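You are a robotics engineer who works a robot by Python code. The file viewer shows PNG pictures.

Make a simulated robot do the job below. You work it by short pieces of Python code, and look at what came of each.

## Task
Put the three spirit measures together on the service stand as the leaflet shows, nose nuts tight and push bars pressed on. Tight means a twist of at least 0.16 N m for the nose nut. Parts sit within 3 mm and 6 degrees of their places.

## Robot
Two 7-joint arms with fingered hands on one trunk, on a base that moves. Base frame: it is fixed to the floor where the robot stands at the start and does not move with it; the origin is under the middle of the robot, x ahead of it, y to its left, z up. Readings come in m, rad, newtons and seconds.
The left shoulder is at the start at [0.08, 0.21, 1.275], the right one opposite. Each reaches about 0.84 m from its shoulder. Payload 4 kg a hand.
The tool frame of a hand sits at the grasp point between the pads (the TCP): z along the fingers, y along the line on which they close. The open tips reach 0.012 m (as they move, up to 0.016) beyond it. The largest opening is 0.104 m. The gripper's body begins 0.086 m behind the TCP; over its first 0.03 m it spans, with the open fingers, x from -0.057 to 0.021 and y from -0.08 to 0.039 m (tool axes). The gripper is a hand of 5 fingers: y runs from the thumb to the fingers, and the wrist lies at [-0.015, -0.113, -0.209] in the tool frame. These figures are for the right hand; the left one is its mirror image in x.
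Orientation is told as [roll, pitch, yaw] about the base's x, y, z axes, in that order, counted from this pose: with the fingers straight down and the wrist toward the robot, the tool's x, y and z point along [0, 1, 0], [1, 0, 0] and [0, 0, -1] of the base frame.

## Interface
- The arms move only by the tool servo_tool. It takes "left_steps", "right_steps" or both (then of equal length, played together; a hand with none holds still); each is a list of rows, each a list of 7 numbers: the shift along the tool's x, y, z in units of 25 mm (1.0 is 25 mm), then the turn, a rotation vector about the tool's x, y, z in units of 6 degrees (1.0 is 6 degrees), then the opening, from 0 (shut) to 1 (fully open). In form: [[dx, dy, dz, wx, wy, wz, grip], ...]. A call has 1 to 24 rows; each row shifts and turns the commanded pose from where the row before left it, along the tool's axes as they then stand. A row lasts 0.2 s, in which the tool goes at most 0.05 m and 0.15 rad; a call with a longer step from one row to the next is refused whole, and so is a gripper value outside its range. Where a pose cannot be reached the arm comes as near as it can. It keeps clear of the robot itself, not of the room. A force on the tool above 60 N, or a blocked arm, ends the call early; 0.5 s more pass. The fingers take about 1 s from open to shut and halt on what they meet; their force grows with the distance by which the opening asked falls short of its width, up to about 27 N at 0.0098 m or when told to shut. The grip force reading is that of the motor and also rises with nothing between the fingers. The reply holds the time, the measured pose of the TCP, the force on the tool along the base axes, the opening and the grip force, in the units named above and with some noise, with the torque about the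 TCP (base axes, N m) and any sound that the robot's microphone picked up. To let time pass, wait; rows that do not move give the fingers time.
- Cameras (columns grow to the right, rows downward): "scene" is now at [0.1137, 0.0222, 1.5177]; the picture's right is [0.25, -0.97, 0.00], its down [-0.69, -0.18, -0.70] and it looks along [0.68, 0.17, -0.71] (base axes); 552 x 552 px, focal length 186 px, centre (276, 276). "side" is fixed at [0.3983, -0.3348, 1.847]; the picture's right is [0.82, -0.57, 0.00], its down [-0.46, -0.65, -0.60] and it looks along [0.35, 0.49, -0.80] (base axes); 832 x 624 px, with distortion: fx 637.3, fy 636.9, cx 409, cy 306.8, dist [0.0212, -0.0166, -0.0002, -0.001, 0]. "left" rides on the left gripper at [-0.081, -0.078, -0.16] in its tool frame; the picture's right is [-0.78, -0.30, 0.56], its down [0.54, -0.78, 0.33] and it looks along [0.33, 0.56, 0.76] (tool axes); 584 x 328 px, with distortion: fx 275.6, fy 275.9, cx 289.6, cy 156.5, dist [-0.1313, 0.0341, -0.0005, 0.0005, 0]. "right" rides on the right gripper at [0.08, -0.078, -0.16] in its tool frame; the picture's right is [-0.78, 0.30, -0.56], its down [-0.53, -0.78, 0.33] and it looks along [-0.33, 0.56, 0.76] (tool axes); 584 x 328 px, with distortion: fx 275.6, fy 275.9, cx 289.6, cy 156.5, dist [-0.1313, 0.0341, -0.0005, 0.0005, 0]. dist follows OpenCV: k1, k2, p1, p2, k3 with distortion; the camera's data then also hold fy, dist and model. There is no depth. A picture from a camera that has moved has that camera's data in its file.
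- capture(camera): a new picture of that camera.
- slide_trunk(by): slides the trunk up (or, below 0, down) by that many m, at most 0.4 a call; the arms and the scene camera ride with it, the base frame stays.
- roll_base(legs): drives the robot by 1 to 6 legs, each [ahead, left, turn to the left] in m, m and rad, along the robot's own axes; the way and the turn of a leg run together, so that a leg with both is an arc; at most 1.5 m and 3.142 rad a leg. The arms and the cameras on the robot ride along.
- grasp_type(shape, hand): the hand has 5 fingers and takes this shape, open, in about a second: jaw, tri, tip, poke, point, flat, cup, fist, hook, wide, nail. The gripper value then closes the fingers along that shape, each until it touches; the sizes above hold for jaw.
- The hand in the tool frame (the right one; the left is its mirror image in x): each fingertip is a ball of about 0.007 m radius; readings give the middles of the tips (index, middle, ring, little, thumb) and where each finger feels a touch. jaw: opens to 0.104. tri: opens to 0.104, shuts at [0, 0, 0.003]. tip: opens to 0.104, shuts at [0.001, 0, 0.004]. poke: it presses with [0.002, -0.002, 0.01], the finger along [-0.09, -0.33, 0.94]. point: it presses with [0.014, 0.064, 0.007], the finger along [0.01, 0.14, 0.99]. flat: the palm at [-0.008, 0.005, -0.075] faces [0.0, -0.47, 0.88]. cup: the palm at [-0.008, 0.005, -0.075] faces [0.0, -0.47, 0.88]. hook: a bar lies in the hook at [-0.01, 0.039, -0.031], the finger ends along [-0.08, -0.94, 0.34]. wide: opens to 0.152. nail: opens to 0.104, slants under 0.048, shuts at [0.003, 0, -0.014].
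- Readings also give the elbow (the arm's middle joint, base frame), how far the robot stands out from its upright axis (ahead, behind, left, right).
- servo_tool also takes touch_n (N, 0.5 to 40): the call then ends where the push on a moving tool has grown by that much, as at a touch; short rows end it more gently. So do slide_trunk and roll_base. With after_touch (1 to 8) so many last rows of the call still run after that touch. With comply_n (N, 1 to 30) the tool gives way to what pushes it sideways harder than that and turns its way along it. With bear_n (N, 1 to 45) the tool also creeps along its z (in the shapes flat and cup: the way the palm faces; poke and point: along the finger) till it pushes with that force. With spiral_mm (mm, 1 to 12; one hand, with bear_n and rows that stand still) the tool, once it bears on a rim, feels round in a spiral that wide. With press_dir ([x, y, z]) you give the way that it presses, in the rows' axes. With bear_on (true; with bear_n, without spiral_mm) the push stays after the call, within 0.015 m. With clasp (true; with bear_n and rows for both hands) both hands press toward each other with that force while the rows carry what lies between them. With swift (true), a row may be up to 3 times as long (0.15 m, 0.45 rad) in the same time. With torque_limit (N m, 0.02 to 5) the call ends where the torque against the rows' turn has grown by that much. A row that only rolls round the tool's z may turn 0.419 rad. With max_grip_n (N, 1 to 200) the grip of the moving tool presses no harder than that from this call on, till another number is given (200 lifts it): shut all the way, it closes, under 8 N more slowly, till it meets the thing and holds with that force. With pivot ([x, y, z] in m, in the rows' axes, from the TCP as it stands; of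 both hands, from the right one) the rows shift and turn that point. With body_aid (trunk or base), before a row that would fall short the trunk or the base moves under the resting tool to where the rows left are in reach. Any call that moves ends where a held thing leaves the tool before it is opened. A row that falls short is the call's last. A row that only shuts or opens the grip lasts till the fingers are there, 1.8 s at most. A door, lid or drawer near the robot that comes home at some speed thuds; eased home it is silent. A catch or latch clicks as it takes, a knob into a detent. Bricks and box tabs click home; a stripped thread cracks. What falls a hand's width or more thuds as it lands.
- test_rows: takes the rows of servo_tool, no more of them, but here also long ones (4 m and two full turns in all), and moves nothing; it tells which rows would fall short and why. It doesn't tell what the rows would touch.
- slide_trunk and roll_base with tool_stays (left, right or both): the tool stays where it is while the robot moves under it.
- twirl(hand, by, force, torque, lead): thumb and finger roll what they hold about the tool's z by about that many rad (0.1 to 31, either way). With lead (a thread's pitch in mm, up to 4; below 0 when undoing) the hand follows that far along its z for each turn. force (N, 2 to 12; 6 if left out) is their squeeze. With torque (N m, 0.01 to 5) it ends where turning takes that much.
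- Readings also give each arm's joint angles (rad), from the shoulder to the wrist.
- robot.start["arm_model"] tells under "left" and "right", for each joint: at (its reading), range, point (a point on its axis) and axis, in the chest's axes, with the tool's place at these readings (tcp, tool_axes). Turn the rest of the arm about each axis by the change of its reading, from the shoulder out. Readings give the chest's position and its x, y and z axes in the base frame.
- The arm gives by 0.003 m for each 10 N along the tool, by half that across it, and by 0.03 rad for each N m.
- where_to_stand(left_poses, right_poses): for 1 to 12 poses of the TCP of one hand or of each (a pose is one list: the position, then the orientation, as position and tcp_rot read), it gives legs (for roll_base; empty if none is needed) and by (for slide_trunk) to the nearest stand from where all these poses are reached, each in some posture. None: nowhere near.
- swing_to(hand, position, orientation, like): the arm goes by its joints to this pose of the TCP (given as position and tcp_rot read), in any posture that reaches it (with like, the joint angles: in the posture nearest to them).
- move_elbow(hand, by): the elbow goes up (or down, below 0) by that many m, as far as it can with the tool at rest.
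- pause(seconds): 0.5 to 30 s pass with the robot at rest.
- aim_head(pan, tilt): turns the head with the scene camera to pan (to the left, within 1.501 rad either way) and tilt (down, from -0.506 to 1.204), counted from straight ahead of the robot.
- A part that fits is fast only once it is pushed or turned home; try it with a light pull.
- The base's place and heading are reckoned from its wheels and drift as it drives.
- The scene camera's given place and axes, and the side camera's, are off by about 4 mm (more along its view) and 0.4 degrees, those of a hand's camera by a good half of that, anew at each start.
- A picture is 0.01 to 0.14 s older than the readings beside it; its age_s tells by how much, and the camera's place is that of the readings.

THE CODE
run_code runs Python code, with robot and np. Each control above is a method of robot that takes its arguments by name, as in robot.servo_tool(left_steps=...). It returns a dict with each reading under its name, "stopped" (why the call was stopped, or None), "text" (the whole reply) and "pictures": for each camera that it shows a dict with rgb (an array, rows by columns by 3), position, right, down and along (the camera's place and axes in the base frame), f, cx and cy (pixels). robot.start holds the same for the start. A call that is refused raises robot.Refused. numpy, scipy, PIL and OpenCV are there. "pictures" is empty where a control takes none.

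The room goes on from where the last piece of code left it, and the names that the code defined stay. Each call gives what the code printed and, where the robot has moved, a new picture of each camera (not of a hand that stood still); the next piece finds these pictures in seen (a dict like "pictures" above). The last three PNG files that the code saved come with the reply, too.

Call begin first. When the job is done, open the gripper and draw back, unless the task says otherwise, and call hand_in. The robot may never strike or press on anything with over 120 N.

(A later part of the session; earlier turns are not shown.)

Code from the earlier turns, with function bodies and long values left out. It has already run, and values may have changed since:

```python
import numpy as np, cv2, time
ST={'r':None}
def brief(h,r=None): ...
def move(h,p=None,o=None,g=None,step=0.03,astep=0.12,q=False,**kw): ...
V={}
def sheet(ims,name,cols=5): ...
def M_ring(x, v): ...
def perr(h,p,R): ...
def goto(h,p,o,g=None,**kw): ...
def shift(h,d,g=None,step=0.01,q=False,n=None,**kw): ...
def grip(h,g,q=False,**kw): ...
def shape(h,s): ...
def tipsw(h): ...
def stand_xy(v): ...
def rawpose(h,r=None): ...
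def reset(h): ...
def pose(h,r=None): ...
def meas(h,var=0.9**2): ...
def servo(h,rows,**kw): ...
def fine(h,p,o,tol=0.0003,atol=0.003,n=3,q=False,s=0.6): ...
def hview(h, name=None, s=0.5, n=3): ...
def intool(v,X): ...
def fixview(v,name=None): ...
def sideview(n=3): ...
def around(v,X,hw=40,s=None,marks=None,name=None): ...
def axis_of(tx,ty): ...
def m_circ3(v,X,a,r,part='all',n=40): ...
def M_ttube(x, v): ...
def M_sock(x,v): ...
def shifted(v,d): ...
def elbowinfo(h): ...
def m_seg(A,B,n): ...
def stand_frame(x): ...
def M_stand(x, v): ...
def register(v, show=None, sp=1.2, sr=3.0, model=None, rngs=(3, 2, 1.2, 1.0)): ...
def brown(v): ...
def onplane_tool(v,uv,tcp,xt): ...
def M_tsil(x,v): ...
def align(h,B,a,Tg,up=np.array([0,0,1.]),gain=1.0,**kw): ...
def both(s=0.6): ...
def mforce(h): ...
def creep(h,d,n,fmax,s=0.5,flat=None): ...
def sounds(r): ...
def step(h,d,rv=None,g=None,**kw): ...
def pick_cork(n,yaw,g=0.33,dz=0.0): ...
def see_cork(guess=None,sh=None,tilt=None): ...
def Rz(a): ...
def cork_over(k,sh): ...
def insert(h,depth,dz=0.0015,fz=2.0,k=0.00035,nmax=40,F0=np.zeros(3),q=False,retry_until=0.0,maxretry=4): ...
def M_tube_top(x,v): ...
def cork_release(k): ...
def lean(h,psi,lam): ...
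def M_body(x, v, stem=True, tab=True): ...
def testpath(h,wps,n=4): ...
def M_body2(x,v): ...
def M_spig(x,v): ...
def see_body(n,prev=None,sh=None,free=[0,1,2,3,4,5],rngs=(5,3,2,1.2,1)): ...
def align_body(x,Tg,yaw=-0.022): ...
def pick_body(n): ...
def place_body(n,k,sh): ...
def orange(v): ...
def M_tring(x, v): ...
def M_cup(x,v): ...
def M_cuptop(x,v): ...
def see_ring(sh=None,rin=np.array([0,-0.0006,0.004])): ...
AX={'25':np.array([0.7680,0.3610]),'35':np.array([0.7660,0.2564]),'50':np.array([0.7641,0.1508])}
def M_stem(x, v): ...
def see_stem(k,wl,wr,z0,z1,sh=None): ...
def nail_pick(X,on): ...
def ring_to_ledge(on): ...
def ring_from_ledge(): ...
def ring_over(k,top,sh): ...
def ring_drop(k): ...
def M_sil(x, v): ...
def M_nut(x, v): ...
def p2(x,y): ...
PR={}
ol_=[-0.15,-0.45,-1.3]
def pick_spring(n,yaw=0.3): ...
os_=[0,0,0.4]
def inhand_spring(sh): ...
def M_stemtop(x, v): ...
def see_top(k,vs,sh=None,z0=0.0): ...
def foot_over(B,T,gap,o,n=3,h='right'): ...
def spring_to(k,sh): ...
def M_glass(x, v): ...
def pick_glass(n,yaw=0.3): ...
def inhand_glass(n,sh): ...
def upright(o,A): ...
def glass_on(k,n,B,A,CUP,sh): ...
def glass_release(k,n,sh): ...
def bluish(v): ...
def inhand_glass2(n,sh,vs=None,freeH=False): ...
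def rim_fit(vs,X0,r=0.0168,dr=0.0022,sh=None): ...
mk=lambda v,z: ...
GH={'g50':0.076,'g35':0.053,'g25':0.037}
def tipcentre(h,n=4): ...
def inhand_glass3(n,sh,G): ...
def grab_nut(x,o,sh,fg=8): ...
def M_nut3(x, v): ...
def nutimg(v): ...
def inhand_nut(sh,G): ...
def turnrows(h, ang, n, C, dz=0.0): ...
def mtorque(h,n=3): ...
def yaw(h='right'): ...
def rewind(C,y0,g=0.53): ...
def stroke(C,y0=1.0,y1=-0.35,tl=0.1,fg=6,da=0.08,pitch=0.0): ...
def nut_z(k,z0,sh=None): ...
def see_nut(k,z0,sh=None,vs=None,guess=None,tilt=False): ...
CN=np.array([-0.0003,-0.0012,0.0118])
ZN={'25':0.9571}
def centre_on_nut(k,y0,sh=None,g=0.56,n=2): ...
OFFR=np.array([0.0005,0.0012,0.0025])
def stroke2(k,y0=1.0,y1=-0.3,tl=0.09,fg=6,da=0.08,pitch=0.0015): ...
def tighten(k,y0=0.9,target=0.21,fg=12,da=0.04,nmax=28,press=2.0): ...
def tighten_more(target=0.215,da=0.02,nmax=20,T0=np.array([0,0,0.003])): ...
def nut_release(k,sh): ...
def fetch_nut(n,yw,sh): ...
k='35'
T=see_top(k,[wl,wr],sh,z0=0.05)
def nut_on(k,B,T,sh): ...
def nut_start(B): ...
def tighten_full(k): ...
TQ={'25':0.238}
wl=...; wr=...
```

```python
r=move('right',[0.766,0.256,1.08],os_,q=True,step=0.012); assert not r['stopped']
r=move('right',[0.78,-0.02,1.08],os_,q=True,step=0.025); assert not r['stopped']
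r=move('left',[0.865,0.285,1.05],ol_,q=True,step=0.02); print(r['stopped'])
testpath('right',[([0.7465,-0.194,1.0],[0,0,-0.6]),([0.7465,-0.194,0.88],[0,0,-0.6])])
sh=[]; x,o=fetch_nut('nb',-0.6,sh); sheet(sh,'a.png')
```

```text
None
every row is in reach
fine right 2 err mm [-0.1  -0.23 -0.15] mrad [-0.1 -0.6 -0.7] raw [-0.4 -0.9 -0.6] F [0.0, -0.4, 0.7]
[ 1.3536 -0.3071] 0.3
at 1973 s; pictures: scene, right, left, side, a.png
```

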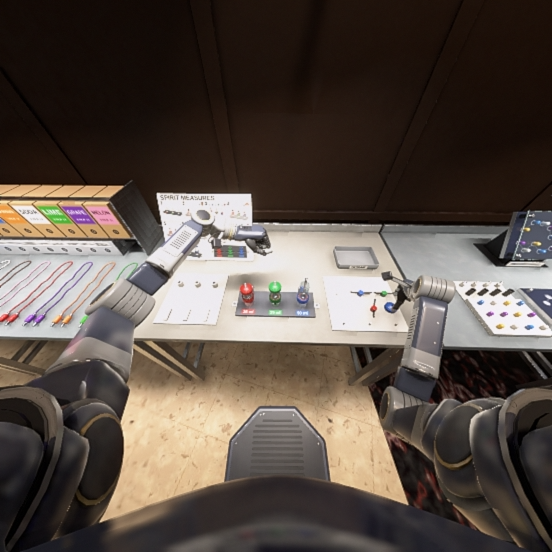

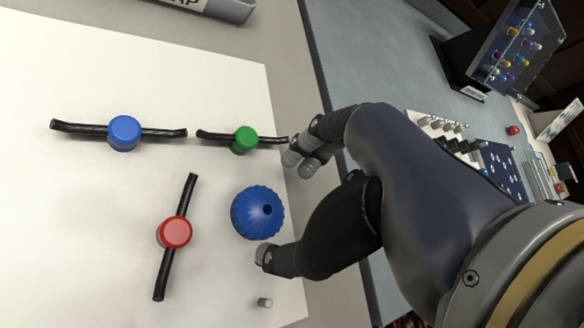

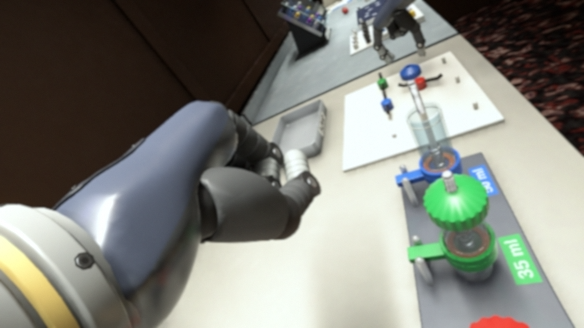

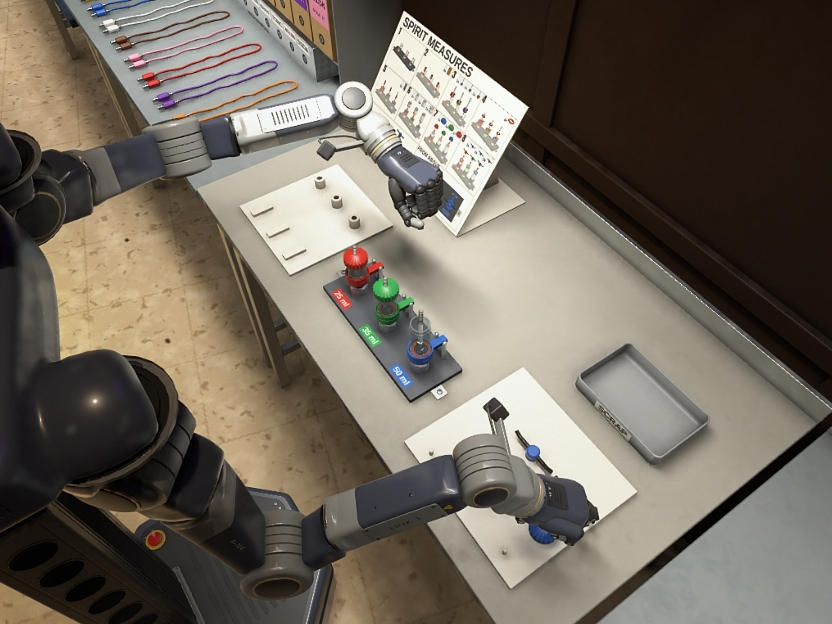

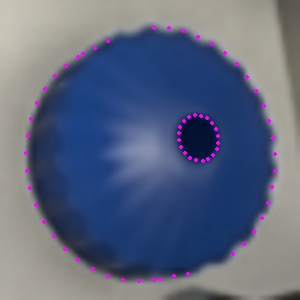

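```python
V['bars1']=hview('right')
o=[0,0,-0.8]; goto('right',[x[0],x[1],0.92],o)
V['bars2']=hview('right')
sh=[]; grab_nut(x,o,sh); G=tipcentre('right')
k='50'
r=move('right',[0.75,-0.19,1.0],o,q=True,step=0.02); assert not r['stopped']
r=move('right',[0.83,-0.02,1.07],os_,q=True,step=0.02); assert not r['stopped']
r=move('right',[0.845,AX[k][1]-0.02,1.075],os_,q=True,step=0.02); assert not r['stopped']
r=move('right',[0.84,AX[k][1]-0.01,1.035],os_,q=True,step=0.015,touch_n=4); assert not r['stopped']
sheet(sh,'b.png')
sh=[]; B,A,wl,wr=inhand_nut(sh,G); T=see_top(k,[wl,wr],sh,z0=0.073)
sheet(sh,'a.png'); brief('right')
```

```text
fine right 1 err mm [ 0.01  0.04 -0.03] mrad [-0.4  0.6 -0.5] raw [ 0.1  0.3 -0.2] F [-0.8, 0.0, -0.7]
in tool [-0.275   0.0483  7.5867] 0.38
0 raw [ 0.7492 -0.1945  0.8853] F [-0.64  0.14  0.34] T [-0.02, 0.02, 0.01] w 0.0594 [] 
1 raw [ 0.7472 -0.1951  0.8829] F [ 0.19  0.05 -0.03] T [-0.02, 0.01, 0.02] w 0.0594 [] 
2 raw [ 0.7472 -0.1948  0.8812] F [0.04 0.18 0.18] T [0.04, -0.04, -0.02] w 0.0594 [] 
3 raw [ 0.7469 -0.1957  0.8803] F [ 0.07  0.05 -0.6 ] T [0.01, 0.01, -0.01] w 0.0594 [] 
right t 1983.8 p [0.747, -0.1957, 0.8803] rot [0.005, 0.001, -0.797] F [0.6, -0.4, -0.1] T [0.04, 0.03, -0.01] w 0.0392 gf 7.8 stop None
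    right joints allow a turn about the tool's z of: [2.094, -2.443] | right_mean force: [0.15, 0.02, 0.11] | right_touch: [[0.0082, 0.0198, 0.0036], [-0.0061, 0.019, 0.0044], -, -, [0.0013, -0.0236, 0.0029]]
   tips [[8.9, 24.3, 3.9], [-8.8, 24.1, 4.1], [-24.9, -7.4, -57.4], [-36.3, -8.0, -63.2], [0.4, -29.0, 3.2]]
[-0.25 -0.01 -0.49] 0.0385
[-0.05 -0.13 -0.39] 0.0385
tips [[8.9, 24.3, 3.9], [-8.8, 24.1, 4.1], [0.4, -29.0, 3.2]] centre [ 0.3 -1.7 27.3]
nut bottom in tool [ 2.084  -1.6558 11.8725] axis [-0.0285 -0.0095 -0.9995] hole top [  1.4147  -1.8789 -11.6169] 0.49
stem top [0.7656 0.152  1.0322] base [0.7662 0.1511] 0.61
right t 1999.8 p [0.8391, 0.1397, 1.0353] rot [-0.001, 0.004, 0.4] F [0.3, -0.7, -0.5] T [-0.02, 0.0, -0.01] w 0.0369 gf 7.6 stop None
    right_mean force: [0.13, -0.2, -0.4] | right_touch: [[0.0079, 0.02, 0.0042], [-0.0058, 0.0194, 0.0039], -, -, [0.0019, -0.0246, 0.0036]]
at 2000 s; pictures: scene, right, side, b.png, a.png
```

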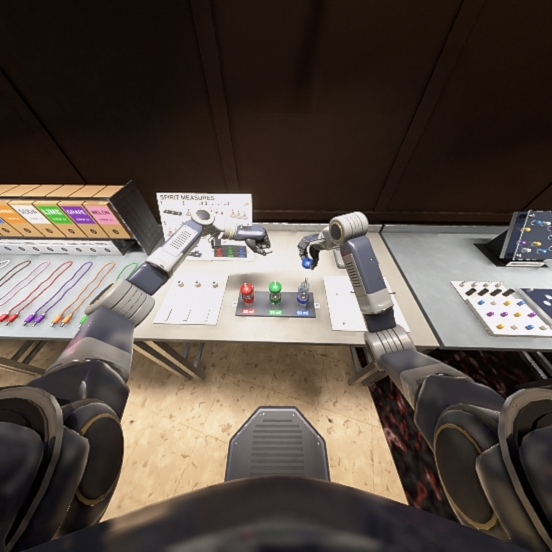

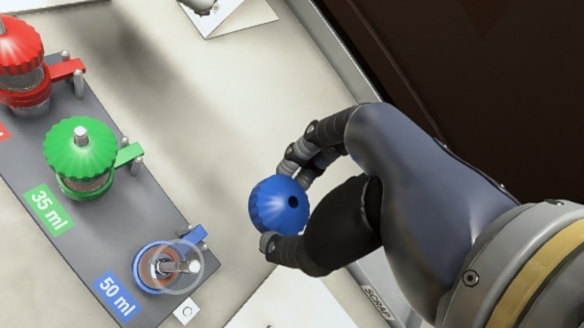

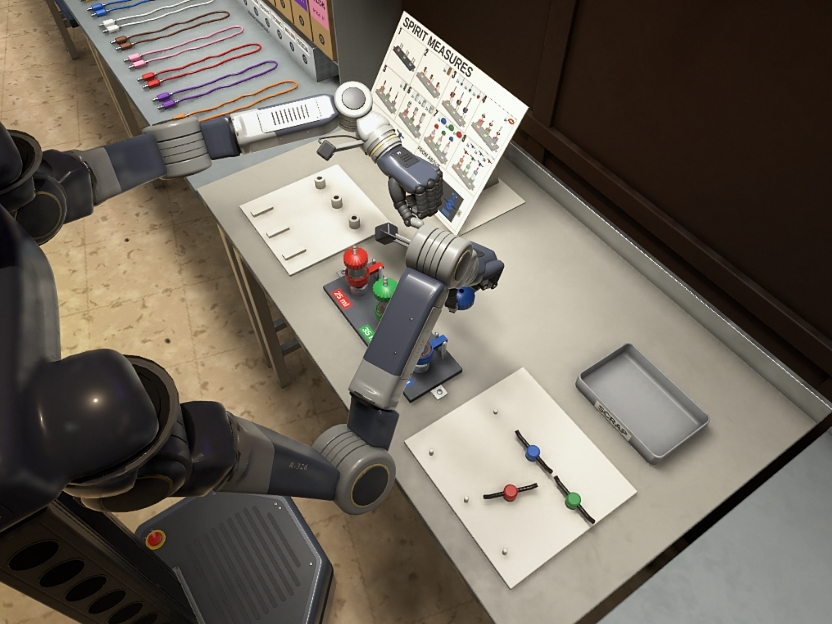

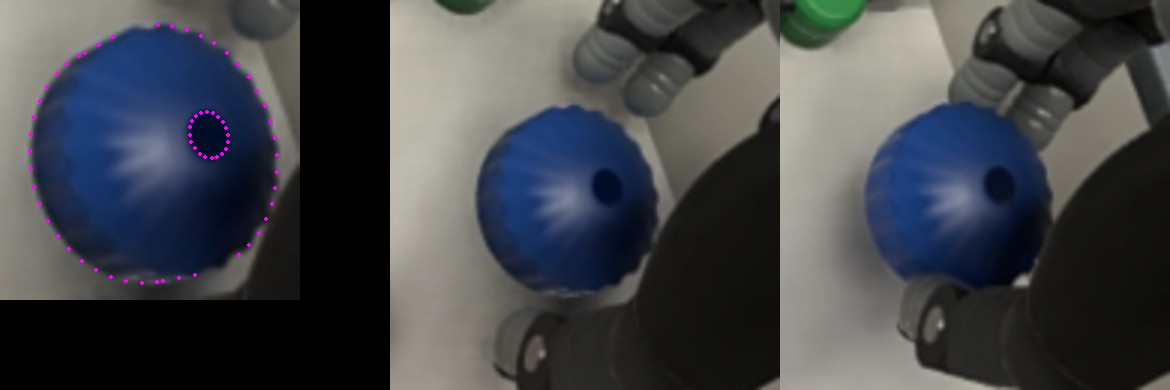

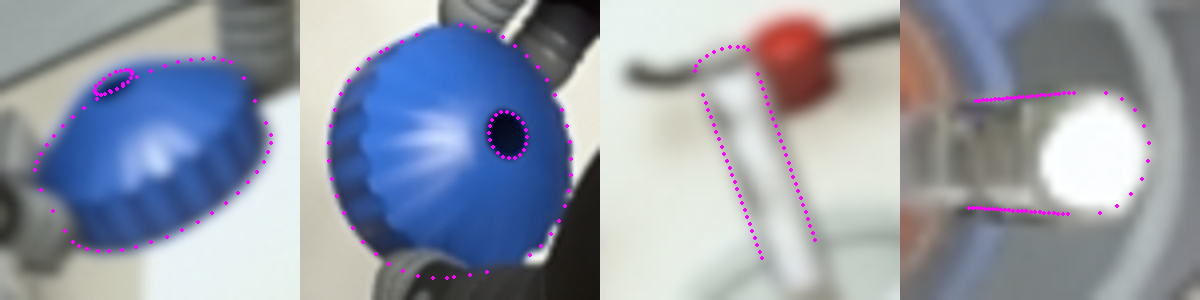

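```python
B=np.array([0.0016,-0.0018,0.0119]); T=np.array([0.7656,0.1517,1.0330])
sh=[]; b=nut_on(k,B,T,sh)
if abs(b[2]-(0.9215+GH['g50']))<0.003: nut_start(B)
wl,wr=both(); sh+=[around(v,T-[0,0,0.02],40,s=6) for v in(wl,wr)]
sheet(sh,'a.png',cols=2)
```

```text
off [ 0.6 -0.2 -0.4] (array([-0.5,  0.1, -1.2,  0.3, -0.6,  1. ]), 0.25)
  off [ 0.2  0.5 -0.8] (array([-0.3, -0.4, -0.4,  0.3, -0.3,  0.8]), 0.25)
  off [-0.9  0.2 -0.3] (array([ 0.4, -0.5, -0.3,  0.1, -1.2,  0.9]), 0.27)
('depth', 0.03)
('force', 0.009000000000000001)
nut bottom [0.7652 0.1518 0.9985] [-0.11 -0.42  3.5 ]
0 [0.7686 0.1497 1.01  ] 0.234 [-0.34 -0.28  4.34] [-0.005  0.055  0.02 ] None []
1 [0.7666 0.1518 1.0114] 0.084 [ 0.15 -0.09  4.16] [0.01 0.04 0.04] None []
2 [0.7669 0.1517 1.0114] -0.082 [-0.16 -0.09  3.46] [0.03 0.02 0.01] None []
3 [0.7668 0.1497 1.0111] -0.239 [-0.43  0.55  2.2 ] [-0.025 -0.02   0.035] None []
4 [0.7668 0.1496 1.0108] -0.398 [-0.17  0.43  3.3 ] [-0.005  0.02   0.02 ] None []
at 2049 s; pictures: scene, right, side, a.png
```

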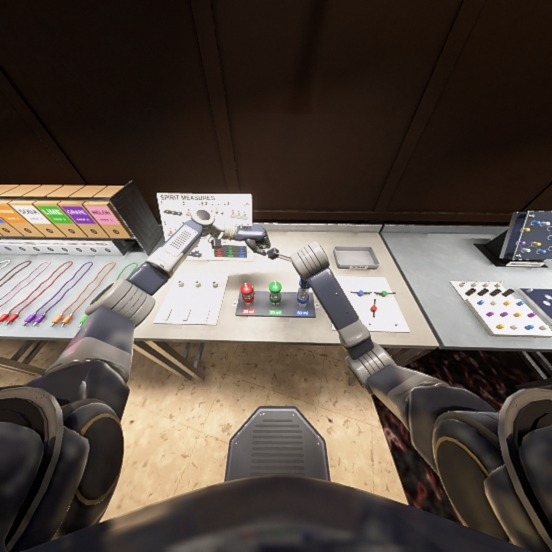

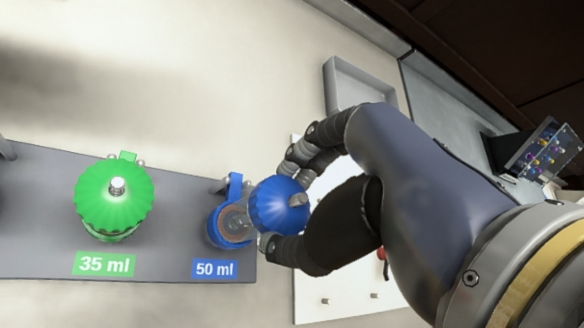

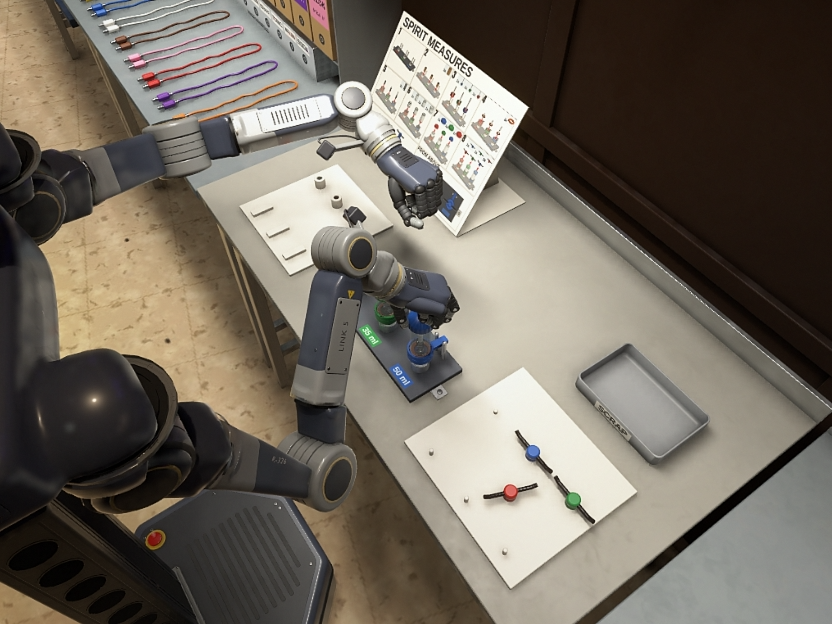

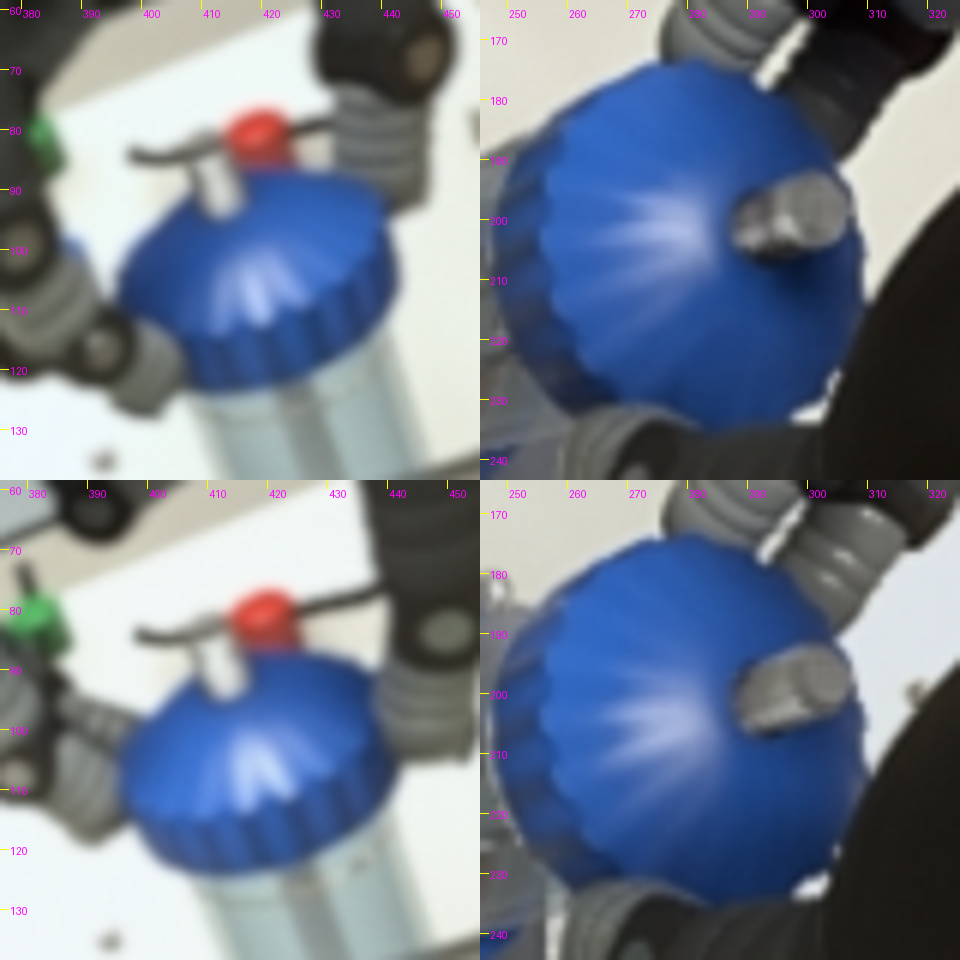

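```python
ZN['50']=0.9983; OFFR[:]=[0.0008,0.0005,0.001]
step('right',[0,0,0.0008])
for ang in(-1.4,): print(robot.test_rows(right_steps=turnrows('right',ang,12,CN))['text'][:60])
for i in range(8):
    st,F,Tq=stroke2(k,pitch=0.001)
    if st or abs(Tq[2])>0.07 or np.linalg.norm(F)>5: break
wl,wr=both(); sheet([around(v,T-[0,0,0.065],70,s=5) for v in(wl,wr)],'a.png',cols=2)
```

```text
every row is in reach
right fingertips at the last pose, as 
nut [0.7652 0.1523 0.9982] t [-0.9 -1.1 11.1] e 0.39 grip F [0.1 0.8 0.3] | end yaw -0.30 p [0.7664 0.1517 1.0107] F [0.  0.3 1.4] T [0.02  0.04  0.025] None []
nut [0.7646 0.1522 0.9978] t [-0.6 -1.9 11. ] e 0.41 grip F [ 0.  -0.2 -0.4] | end yaw -0.30 p [0.7659 0.1517 1.011 ] F [-0.2  0.2  0.3] T [-0.02   0.     0.035] None []
nut [0.7642 0.153  0.9978] t [ 0.2 -0.5 11.8] e 0.45 grip F [-0.1 -0.1  1.3] | end yaw -0.29 p [0.7644 0.1532 1.0096] F [0.4 0.1 2. ] T [ 0.015 -0.015  0.04 ] None []
nut [0.764  0.1527 0.9974] t [ 0.2 -0.7 11.8] e 0.43 grip F [0.2 0.  0.1] | end yaw -0.30 p [0.7656 0.152  1.0091] F [ 0.3 -0.2  0.1] T [-0.02  -0.015  0.045] None []
nut [0.7641 0.1527 0.9972] t [-1.2 -1.6 12.7] e 0.42 grip F [ 0.  -0.2  1. ] | end yaw -0.30 p [0.7655 0.1534 1.0085] F [0.3 0.2 0.2] T [0.   0.   0.02] None []
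nut [0.7642 0.1526 0.997 ] t [-0.2 -1.2 11.6] e 0.40 grip F [-0.   0.1  0.4] | end yaw -0.29 p [0.7644 0.152  1.0083] F [ 0.1  0.1 -0.1] T [ 0.    -0.005  0.025] None []
nut [0.7642 0.1529 0.9968] t [-0.7 -1.2 12.2] e 0.42 grip F [-0.1  0.8  1.2] | end yaw -0.30 p [0.7651 0.1543 1.0091] F [0.5 0.1 0.1] T [-0.02  -0.04   0.065] None []
nut [0.7638 0.1526 0.9966] t [-0.2 -1.5 11.5] e 0.45 grip F [0.3 0.5 0.6] | end yaw -0.30 p [0.7638 0.1521 1.0085] F [ 0.4  0.3 -0.2] T [-0.02  -0.02   0.035] None []
at 2159 s; pictures: scene, right, side, a.png
```

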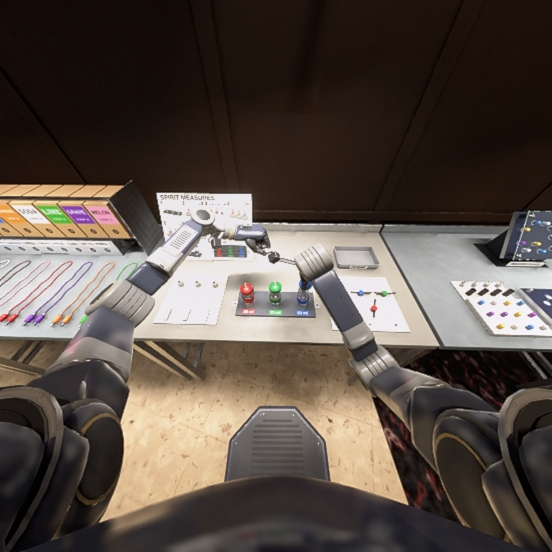

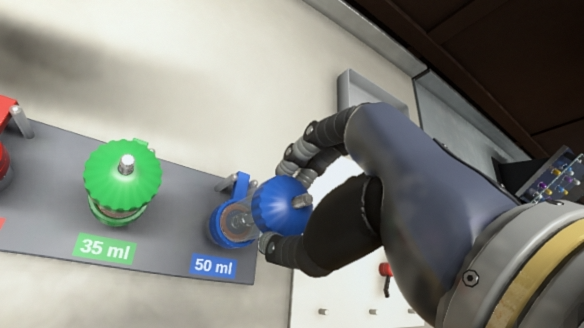

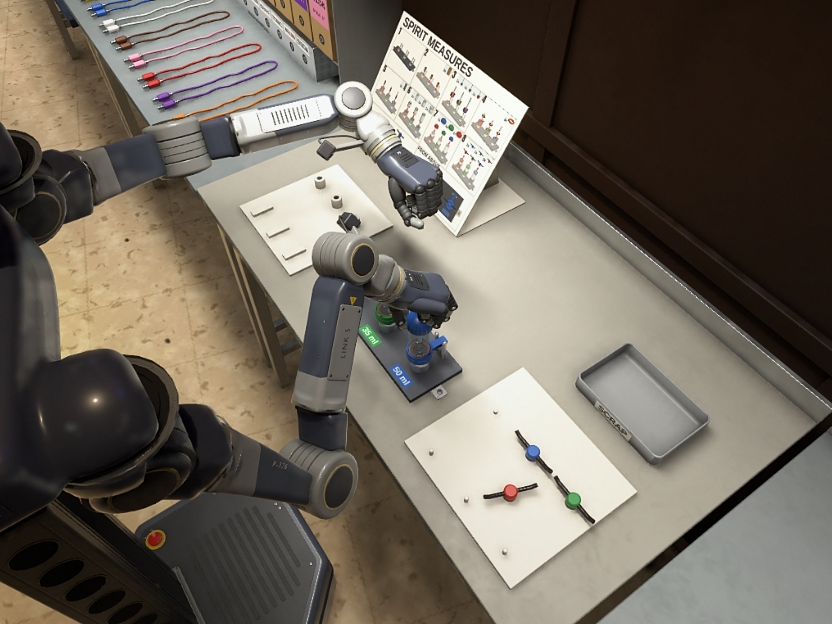

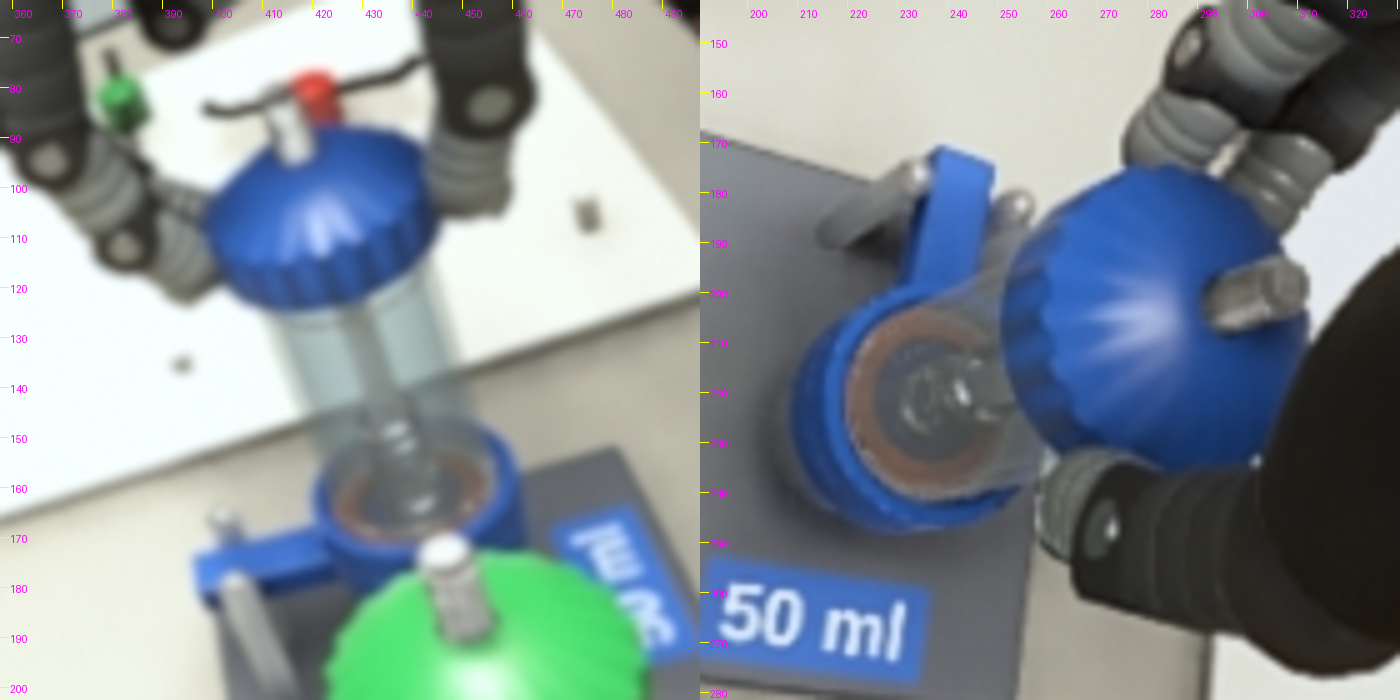

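```python
for i in range(9):
    st,F,Tq=stroke2(k,pitch=0.001)
    if st or abs(Tq[2])>0.08 or np.linalg.norm(F)>5: break
wl,wr=both(); sheet([around(v,T-[0,0,0.065],70,s=5) for v in(wl,wr)],'a.png',cols=2)
```

```text
nut [0.7638 0.1529 0.9963] t [-1.1 -1.7 11.7] e 0.43 grip F [0.1 0.5 0. ] | end yaw -0.29 p [0.7664 0.1518 1.0099] F [-0.1  0.1 -0. ] T [ 0.01  -0.005  0.005] None []
nut [0.7638 0.1525 0.9959] t [-1.  -1.3 11.8] e 0.44 grip F [-0.  -0.4  0.9] | end yaw -0.30 p [0.7651 0.1529 1.0096] F [0.1 0.3 0.2] T [-0.02   0.005  0.035] None []
nut [0.7641 0.1528 0.996 ] t [-1.2 -1.8 10.9] e 0.41 grip F [ 0.1 -0.3  0.3] | end yaw -0.30 p [0.7661 0.1529 1.0073] F [-0.   0.4 -0.1] T [-0.025  0.01   0.055] None []
nut [0.7643 0.1529 0.9955] t [-1.2 -0.7 11.3] e 0.44 grip F [ 0.2  0.2 -0.1] | end yaw -0.30 p [0.7653 0.1519 1.0079] F [-0.4 -0.   0.2] T [0.015 0.    0.025] None []
nut [0.764  0.1527 0.9951] t [ 0.4 -0.8 12.1] e 0.40 grip F [ 0.   0.2 -0.1] | end yaw -0.30 p [0.7653 0.1532 1.0085] F [-0.1 -0.2  0. ] T [-0.015  0.     0.01 ] None []
nut [0.7641 0.1527 0.9949] t [-0.5 -1.1 11.3] e 0.44 grip F [ 0.  -0.1 -0. ] | end yaw -0.23 p [0.7657 0.1534 1.0064] F [0.1 0.5 0.7] T [-0.015  0.     0.11 ] stopped in row 17 (right hand): the torque grew by the amount asked; the commanded pose is now the measured one []
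at 2245 s; pictures: scene, right, side, a.png
```

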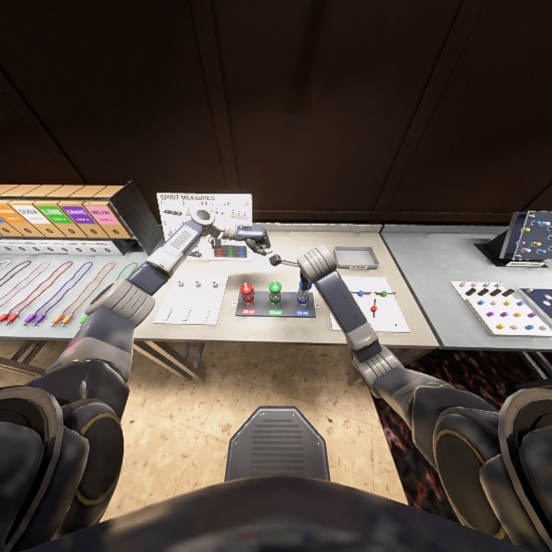

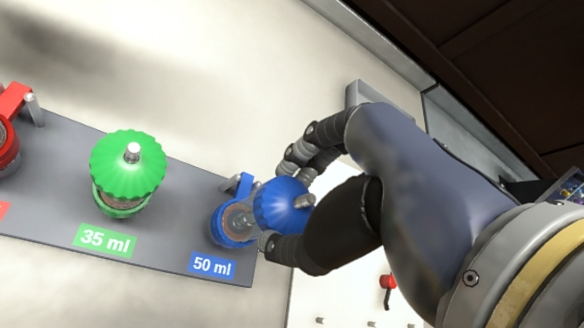

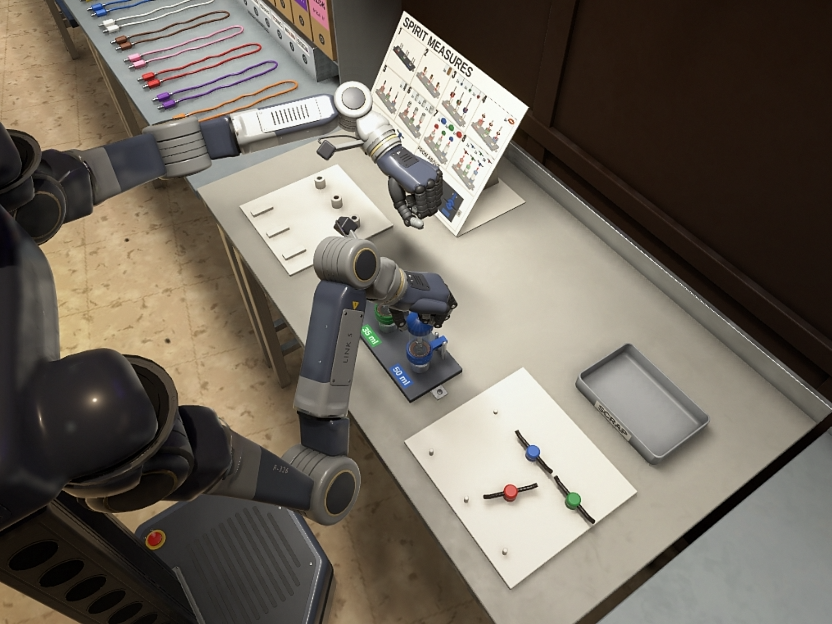

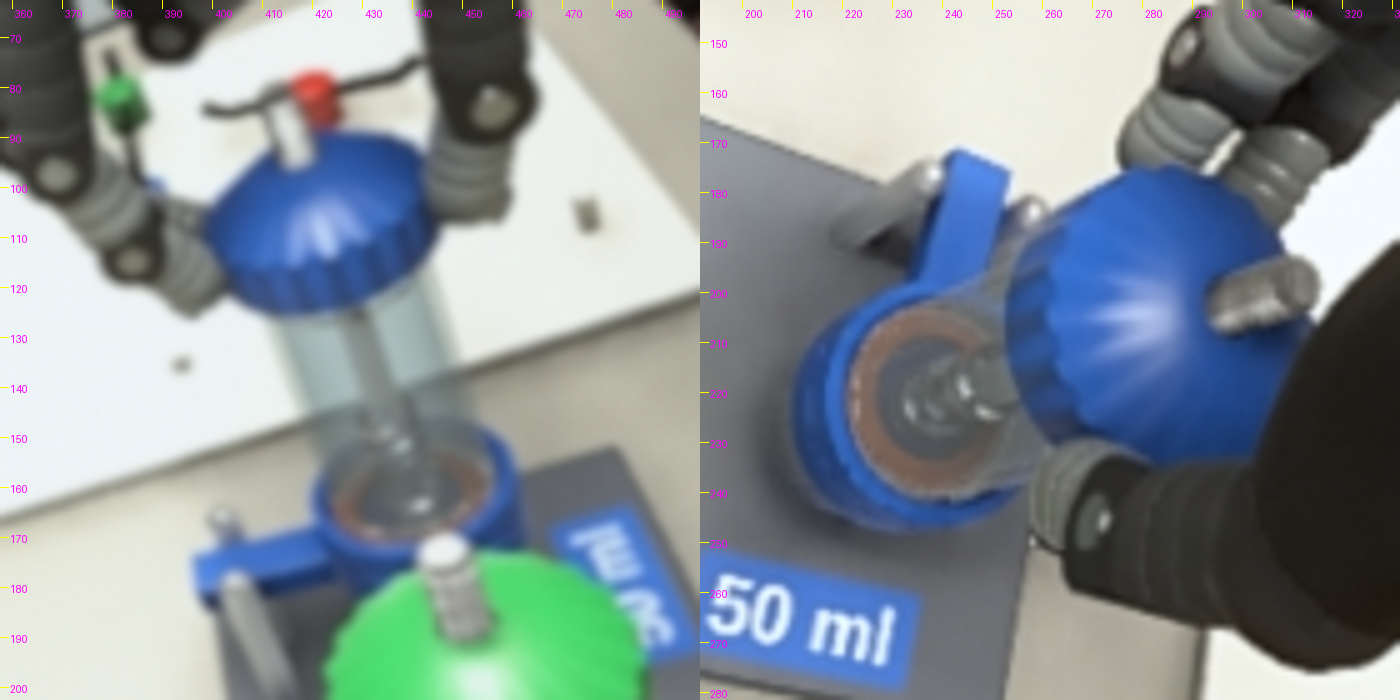

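```python
TQ[k]=tighten_full(k)
if TQ[k]>0.21:
    sh=[]; wl,wr=nut_release(k,sh); sheet(sh,'b.png')
    sheet([around(v,T-[0,0,0.065],80,s=4) for v in(wl,wr)],'a.png',cols=2)
print(TQ)
```

```text
nut [0.7639 0.1528 0.9947] [ 0.3 -0.7 10.9] 0.45
free [-0.08  0.13  0.13] [ 0.01  -0.01   0.022]
0 yaw 0.868 F [-0.2  0.3  2.2] T [0.    0.02  0.054] w 0.0371  
1 yaw 0.828 F [0.  1.1 3.4] T [0.013 0.007 0.111] w 0.0372  
2 yaw 0.788 F [0.4 1.  2. ] T [-0.013  0.017  0.161] w 0.0372  
0 yaw 0.758 F [-0.   0.7  1.7] T [0.015 0.005 0.16 ] w 0.0372  
1 yaw 0.729 F [-0.   1.2  1.7] T [0.028 0.002 0.204] w 0.0372  
mean [0.04 1.11 1.87] [ 0.016 -0.011  0.175] 0.727
[]
mean [0.07 1.18 3.17] [-0.005  0.016  0.212] 0.698
[]
mean [0.04 1.18 1.98] [ 0.012 -0.001  0.226] 0.67
eased [0.2 1.  3.8] [0.015 0.005 0.175]
[]
nut [0.7645 0.1525 0.9946] 0.46
cup [0.7639 0.1527 0.9257] 0.31
{'25': 0.238, '35': np.float64(0.26300000000000007), '50': np.float64(0.22599999999999998)}
at 2291 s; pictures: scene, right, side, b.png, a.png
```

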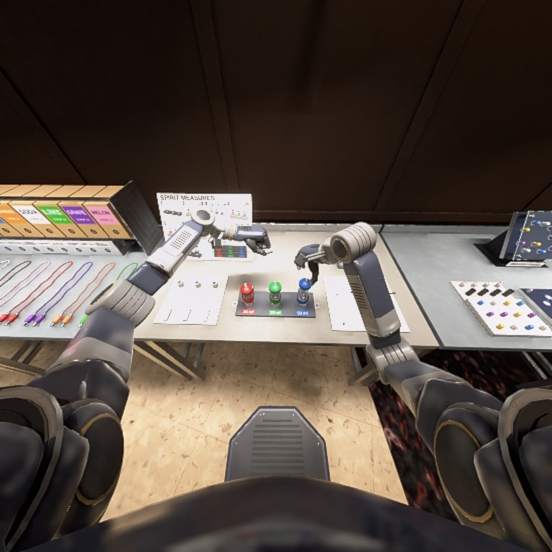

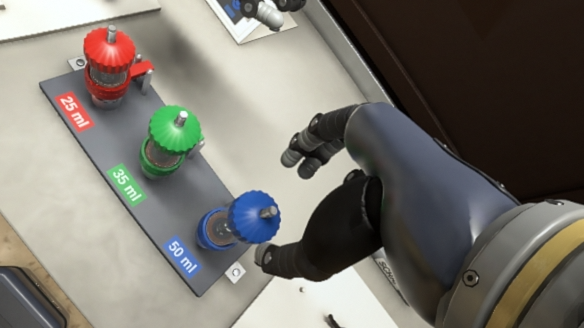

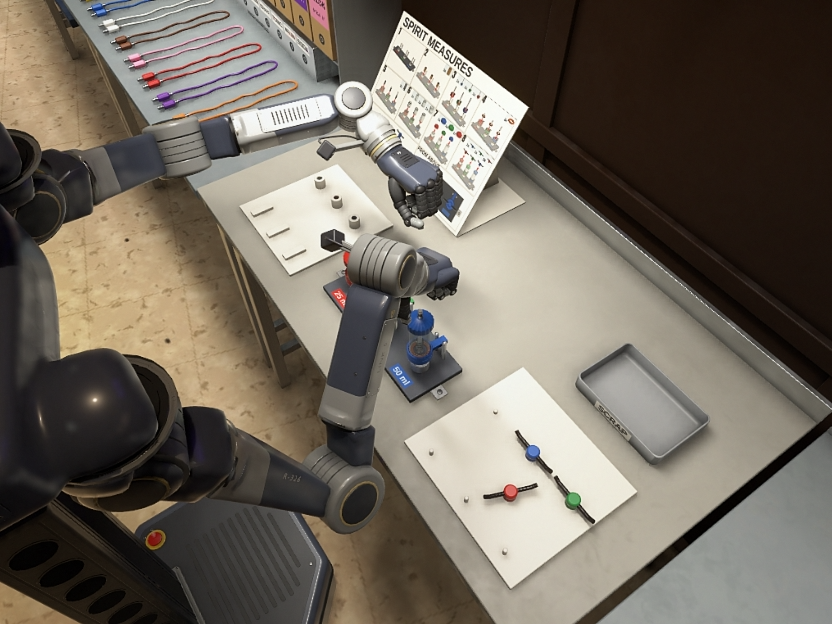

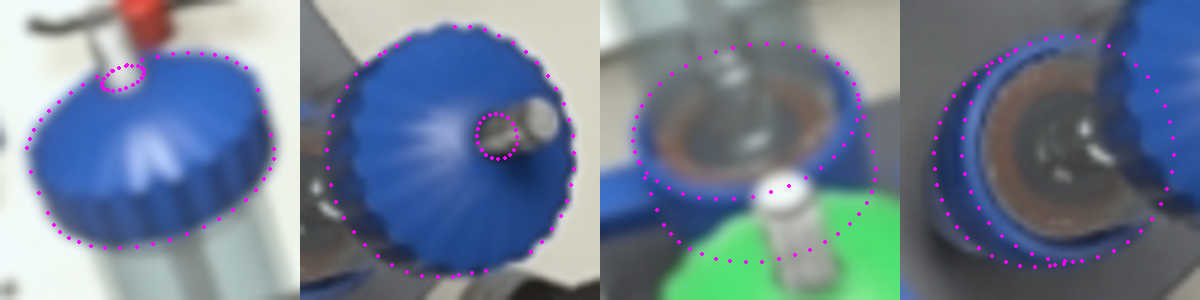

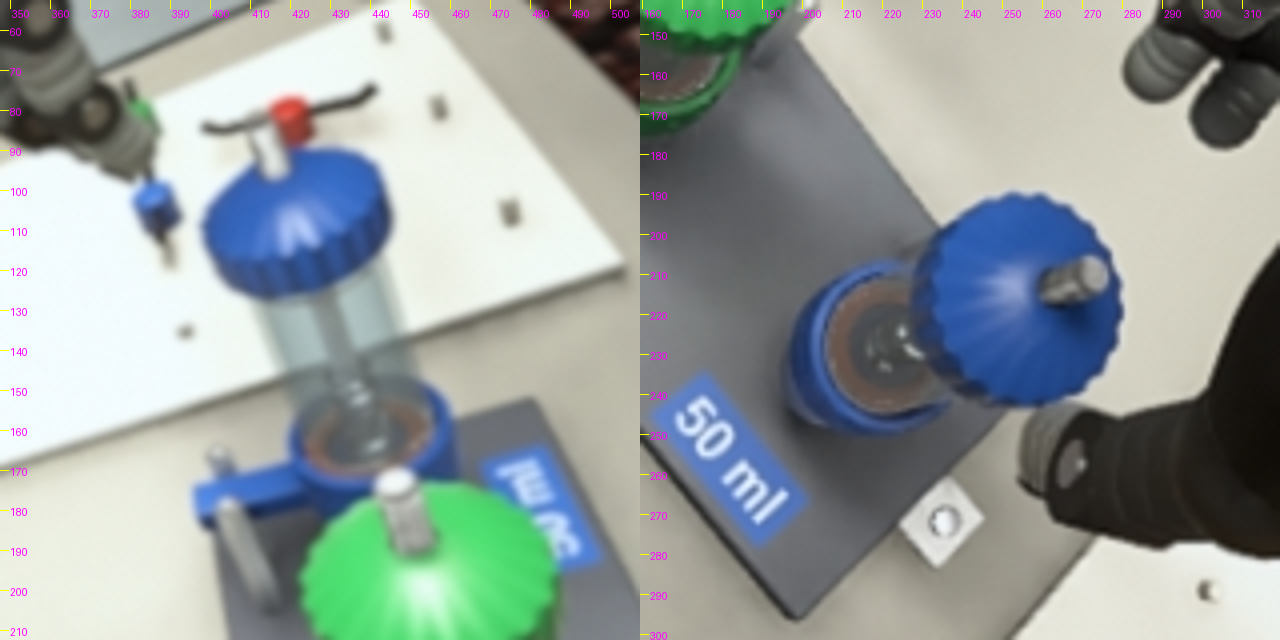

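```python
r=move('right',[0.764,0.152,1.08],os_,q=True,step=0.012); assert not r['stopped']
r=move('right',[0.77,-0.04,1.07],os_,q=True,step=0.025); assert not r['stopped']
r=move('left',[0.865,0.49,1.05],ol_,q=True,step=0.02); print(r['stopped'])
r=move('left',[0.865,0.49,1.03],ol_,q=True,step=0.02)
X=PR['br']; print(X); o=[0,0,1.22]
testpath('right',[([X[0],X[1],1.0],o),([X[0],X[1],0.88],o)])
r=move('right',[X[0],X[1],1.0],o,g=0.33,q=True,step=0.02); assert not r['stopped']
goto('right',[X[0],X[1],0.925],o,step=0.015)
V['bars3']=hview('right')
sheet([around(V[n],np.r_[X[:2],0.88],70,s=5) for n in('bars1','bars2','bars3')],'a.png',cols=2)
```

```text
None
[ 0.7406 -0.1247  0.8856  0.8662  0.0103]
every row is in reach
fine right 2 err mm [-0.12 -0.12 -0.14] mrad [ 0.8 -0.3  0.4] raw [-0.6 -0.6 -0.7] F [-0.4, -0.2, -0.6]
at 2304 s; pictures: scene, right, left, side, a.png
```

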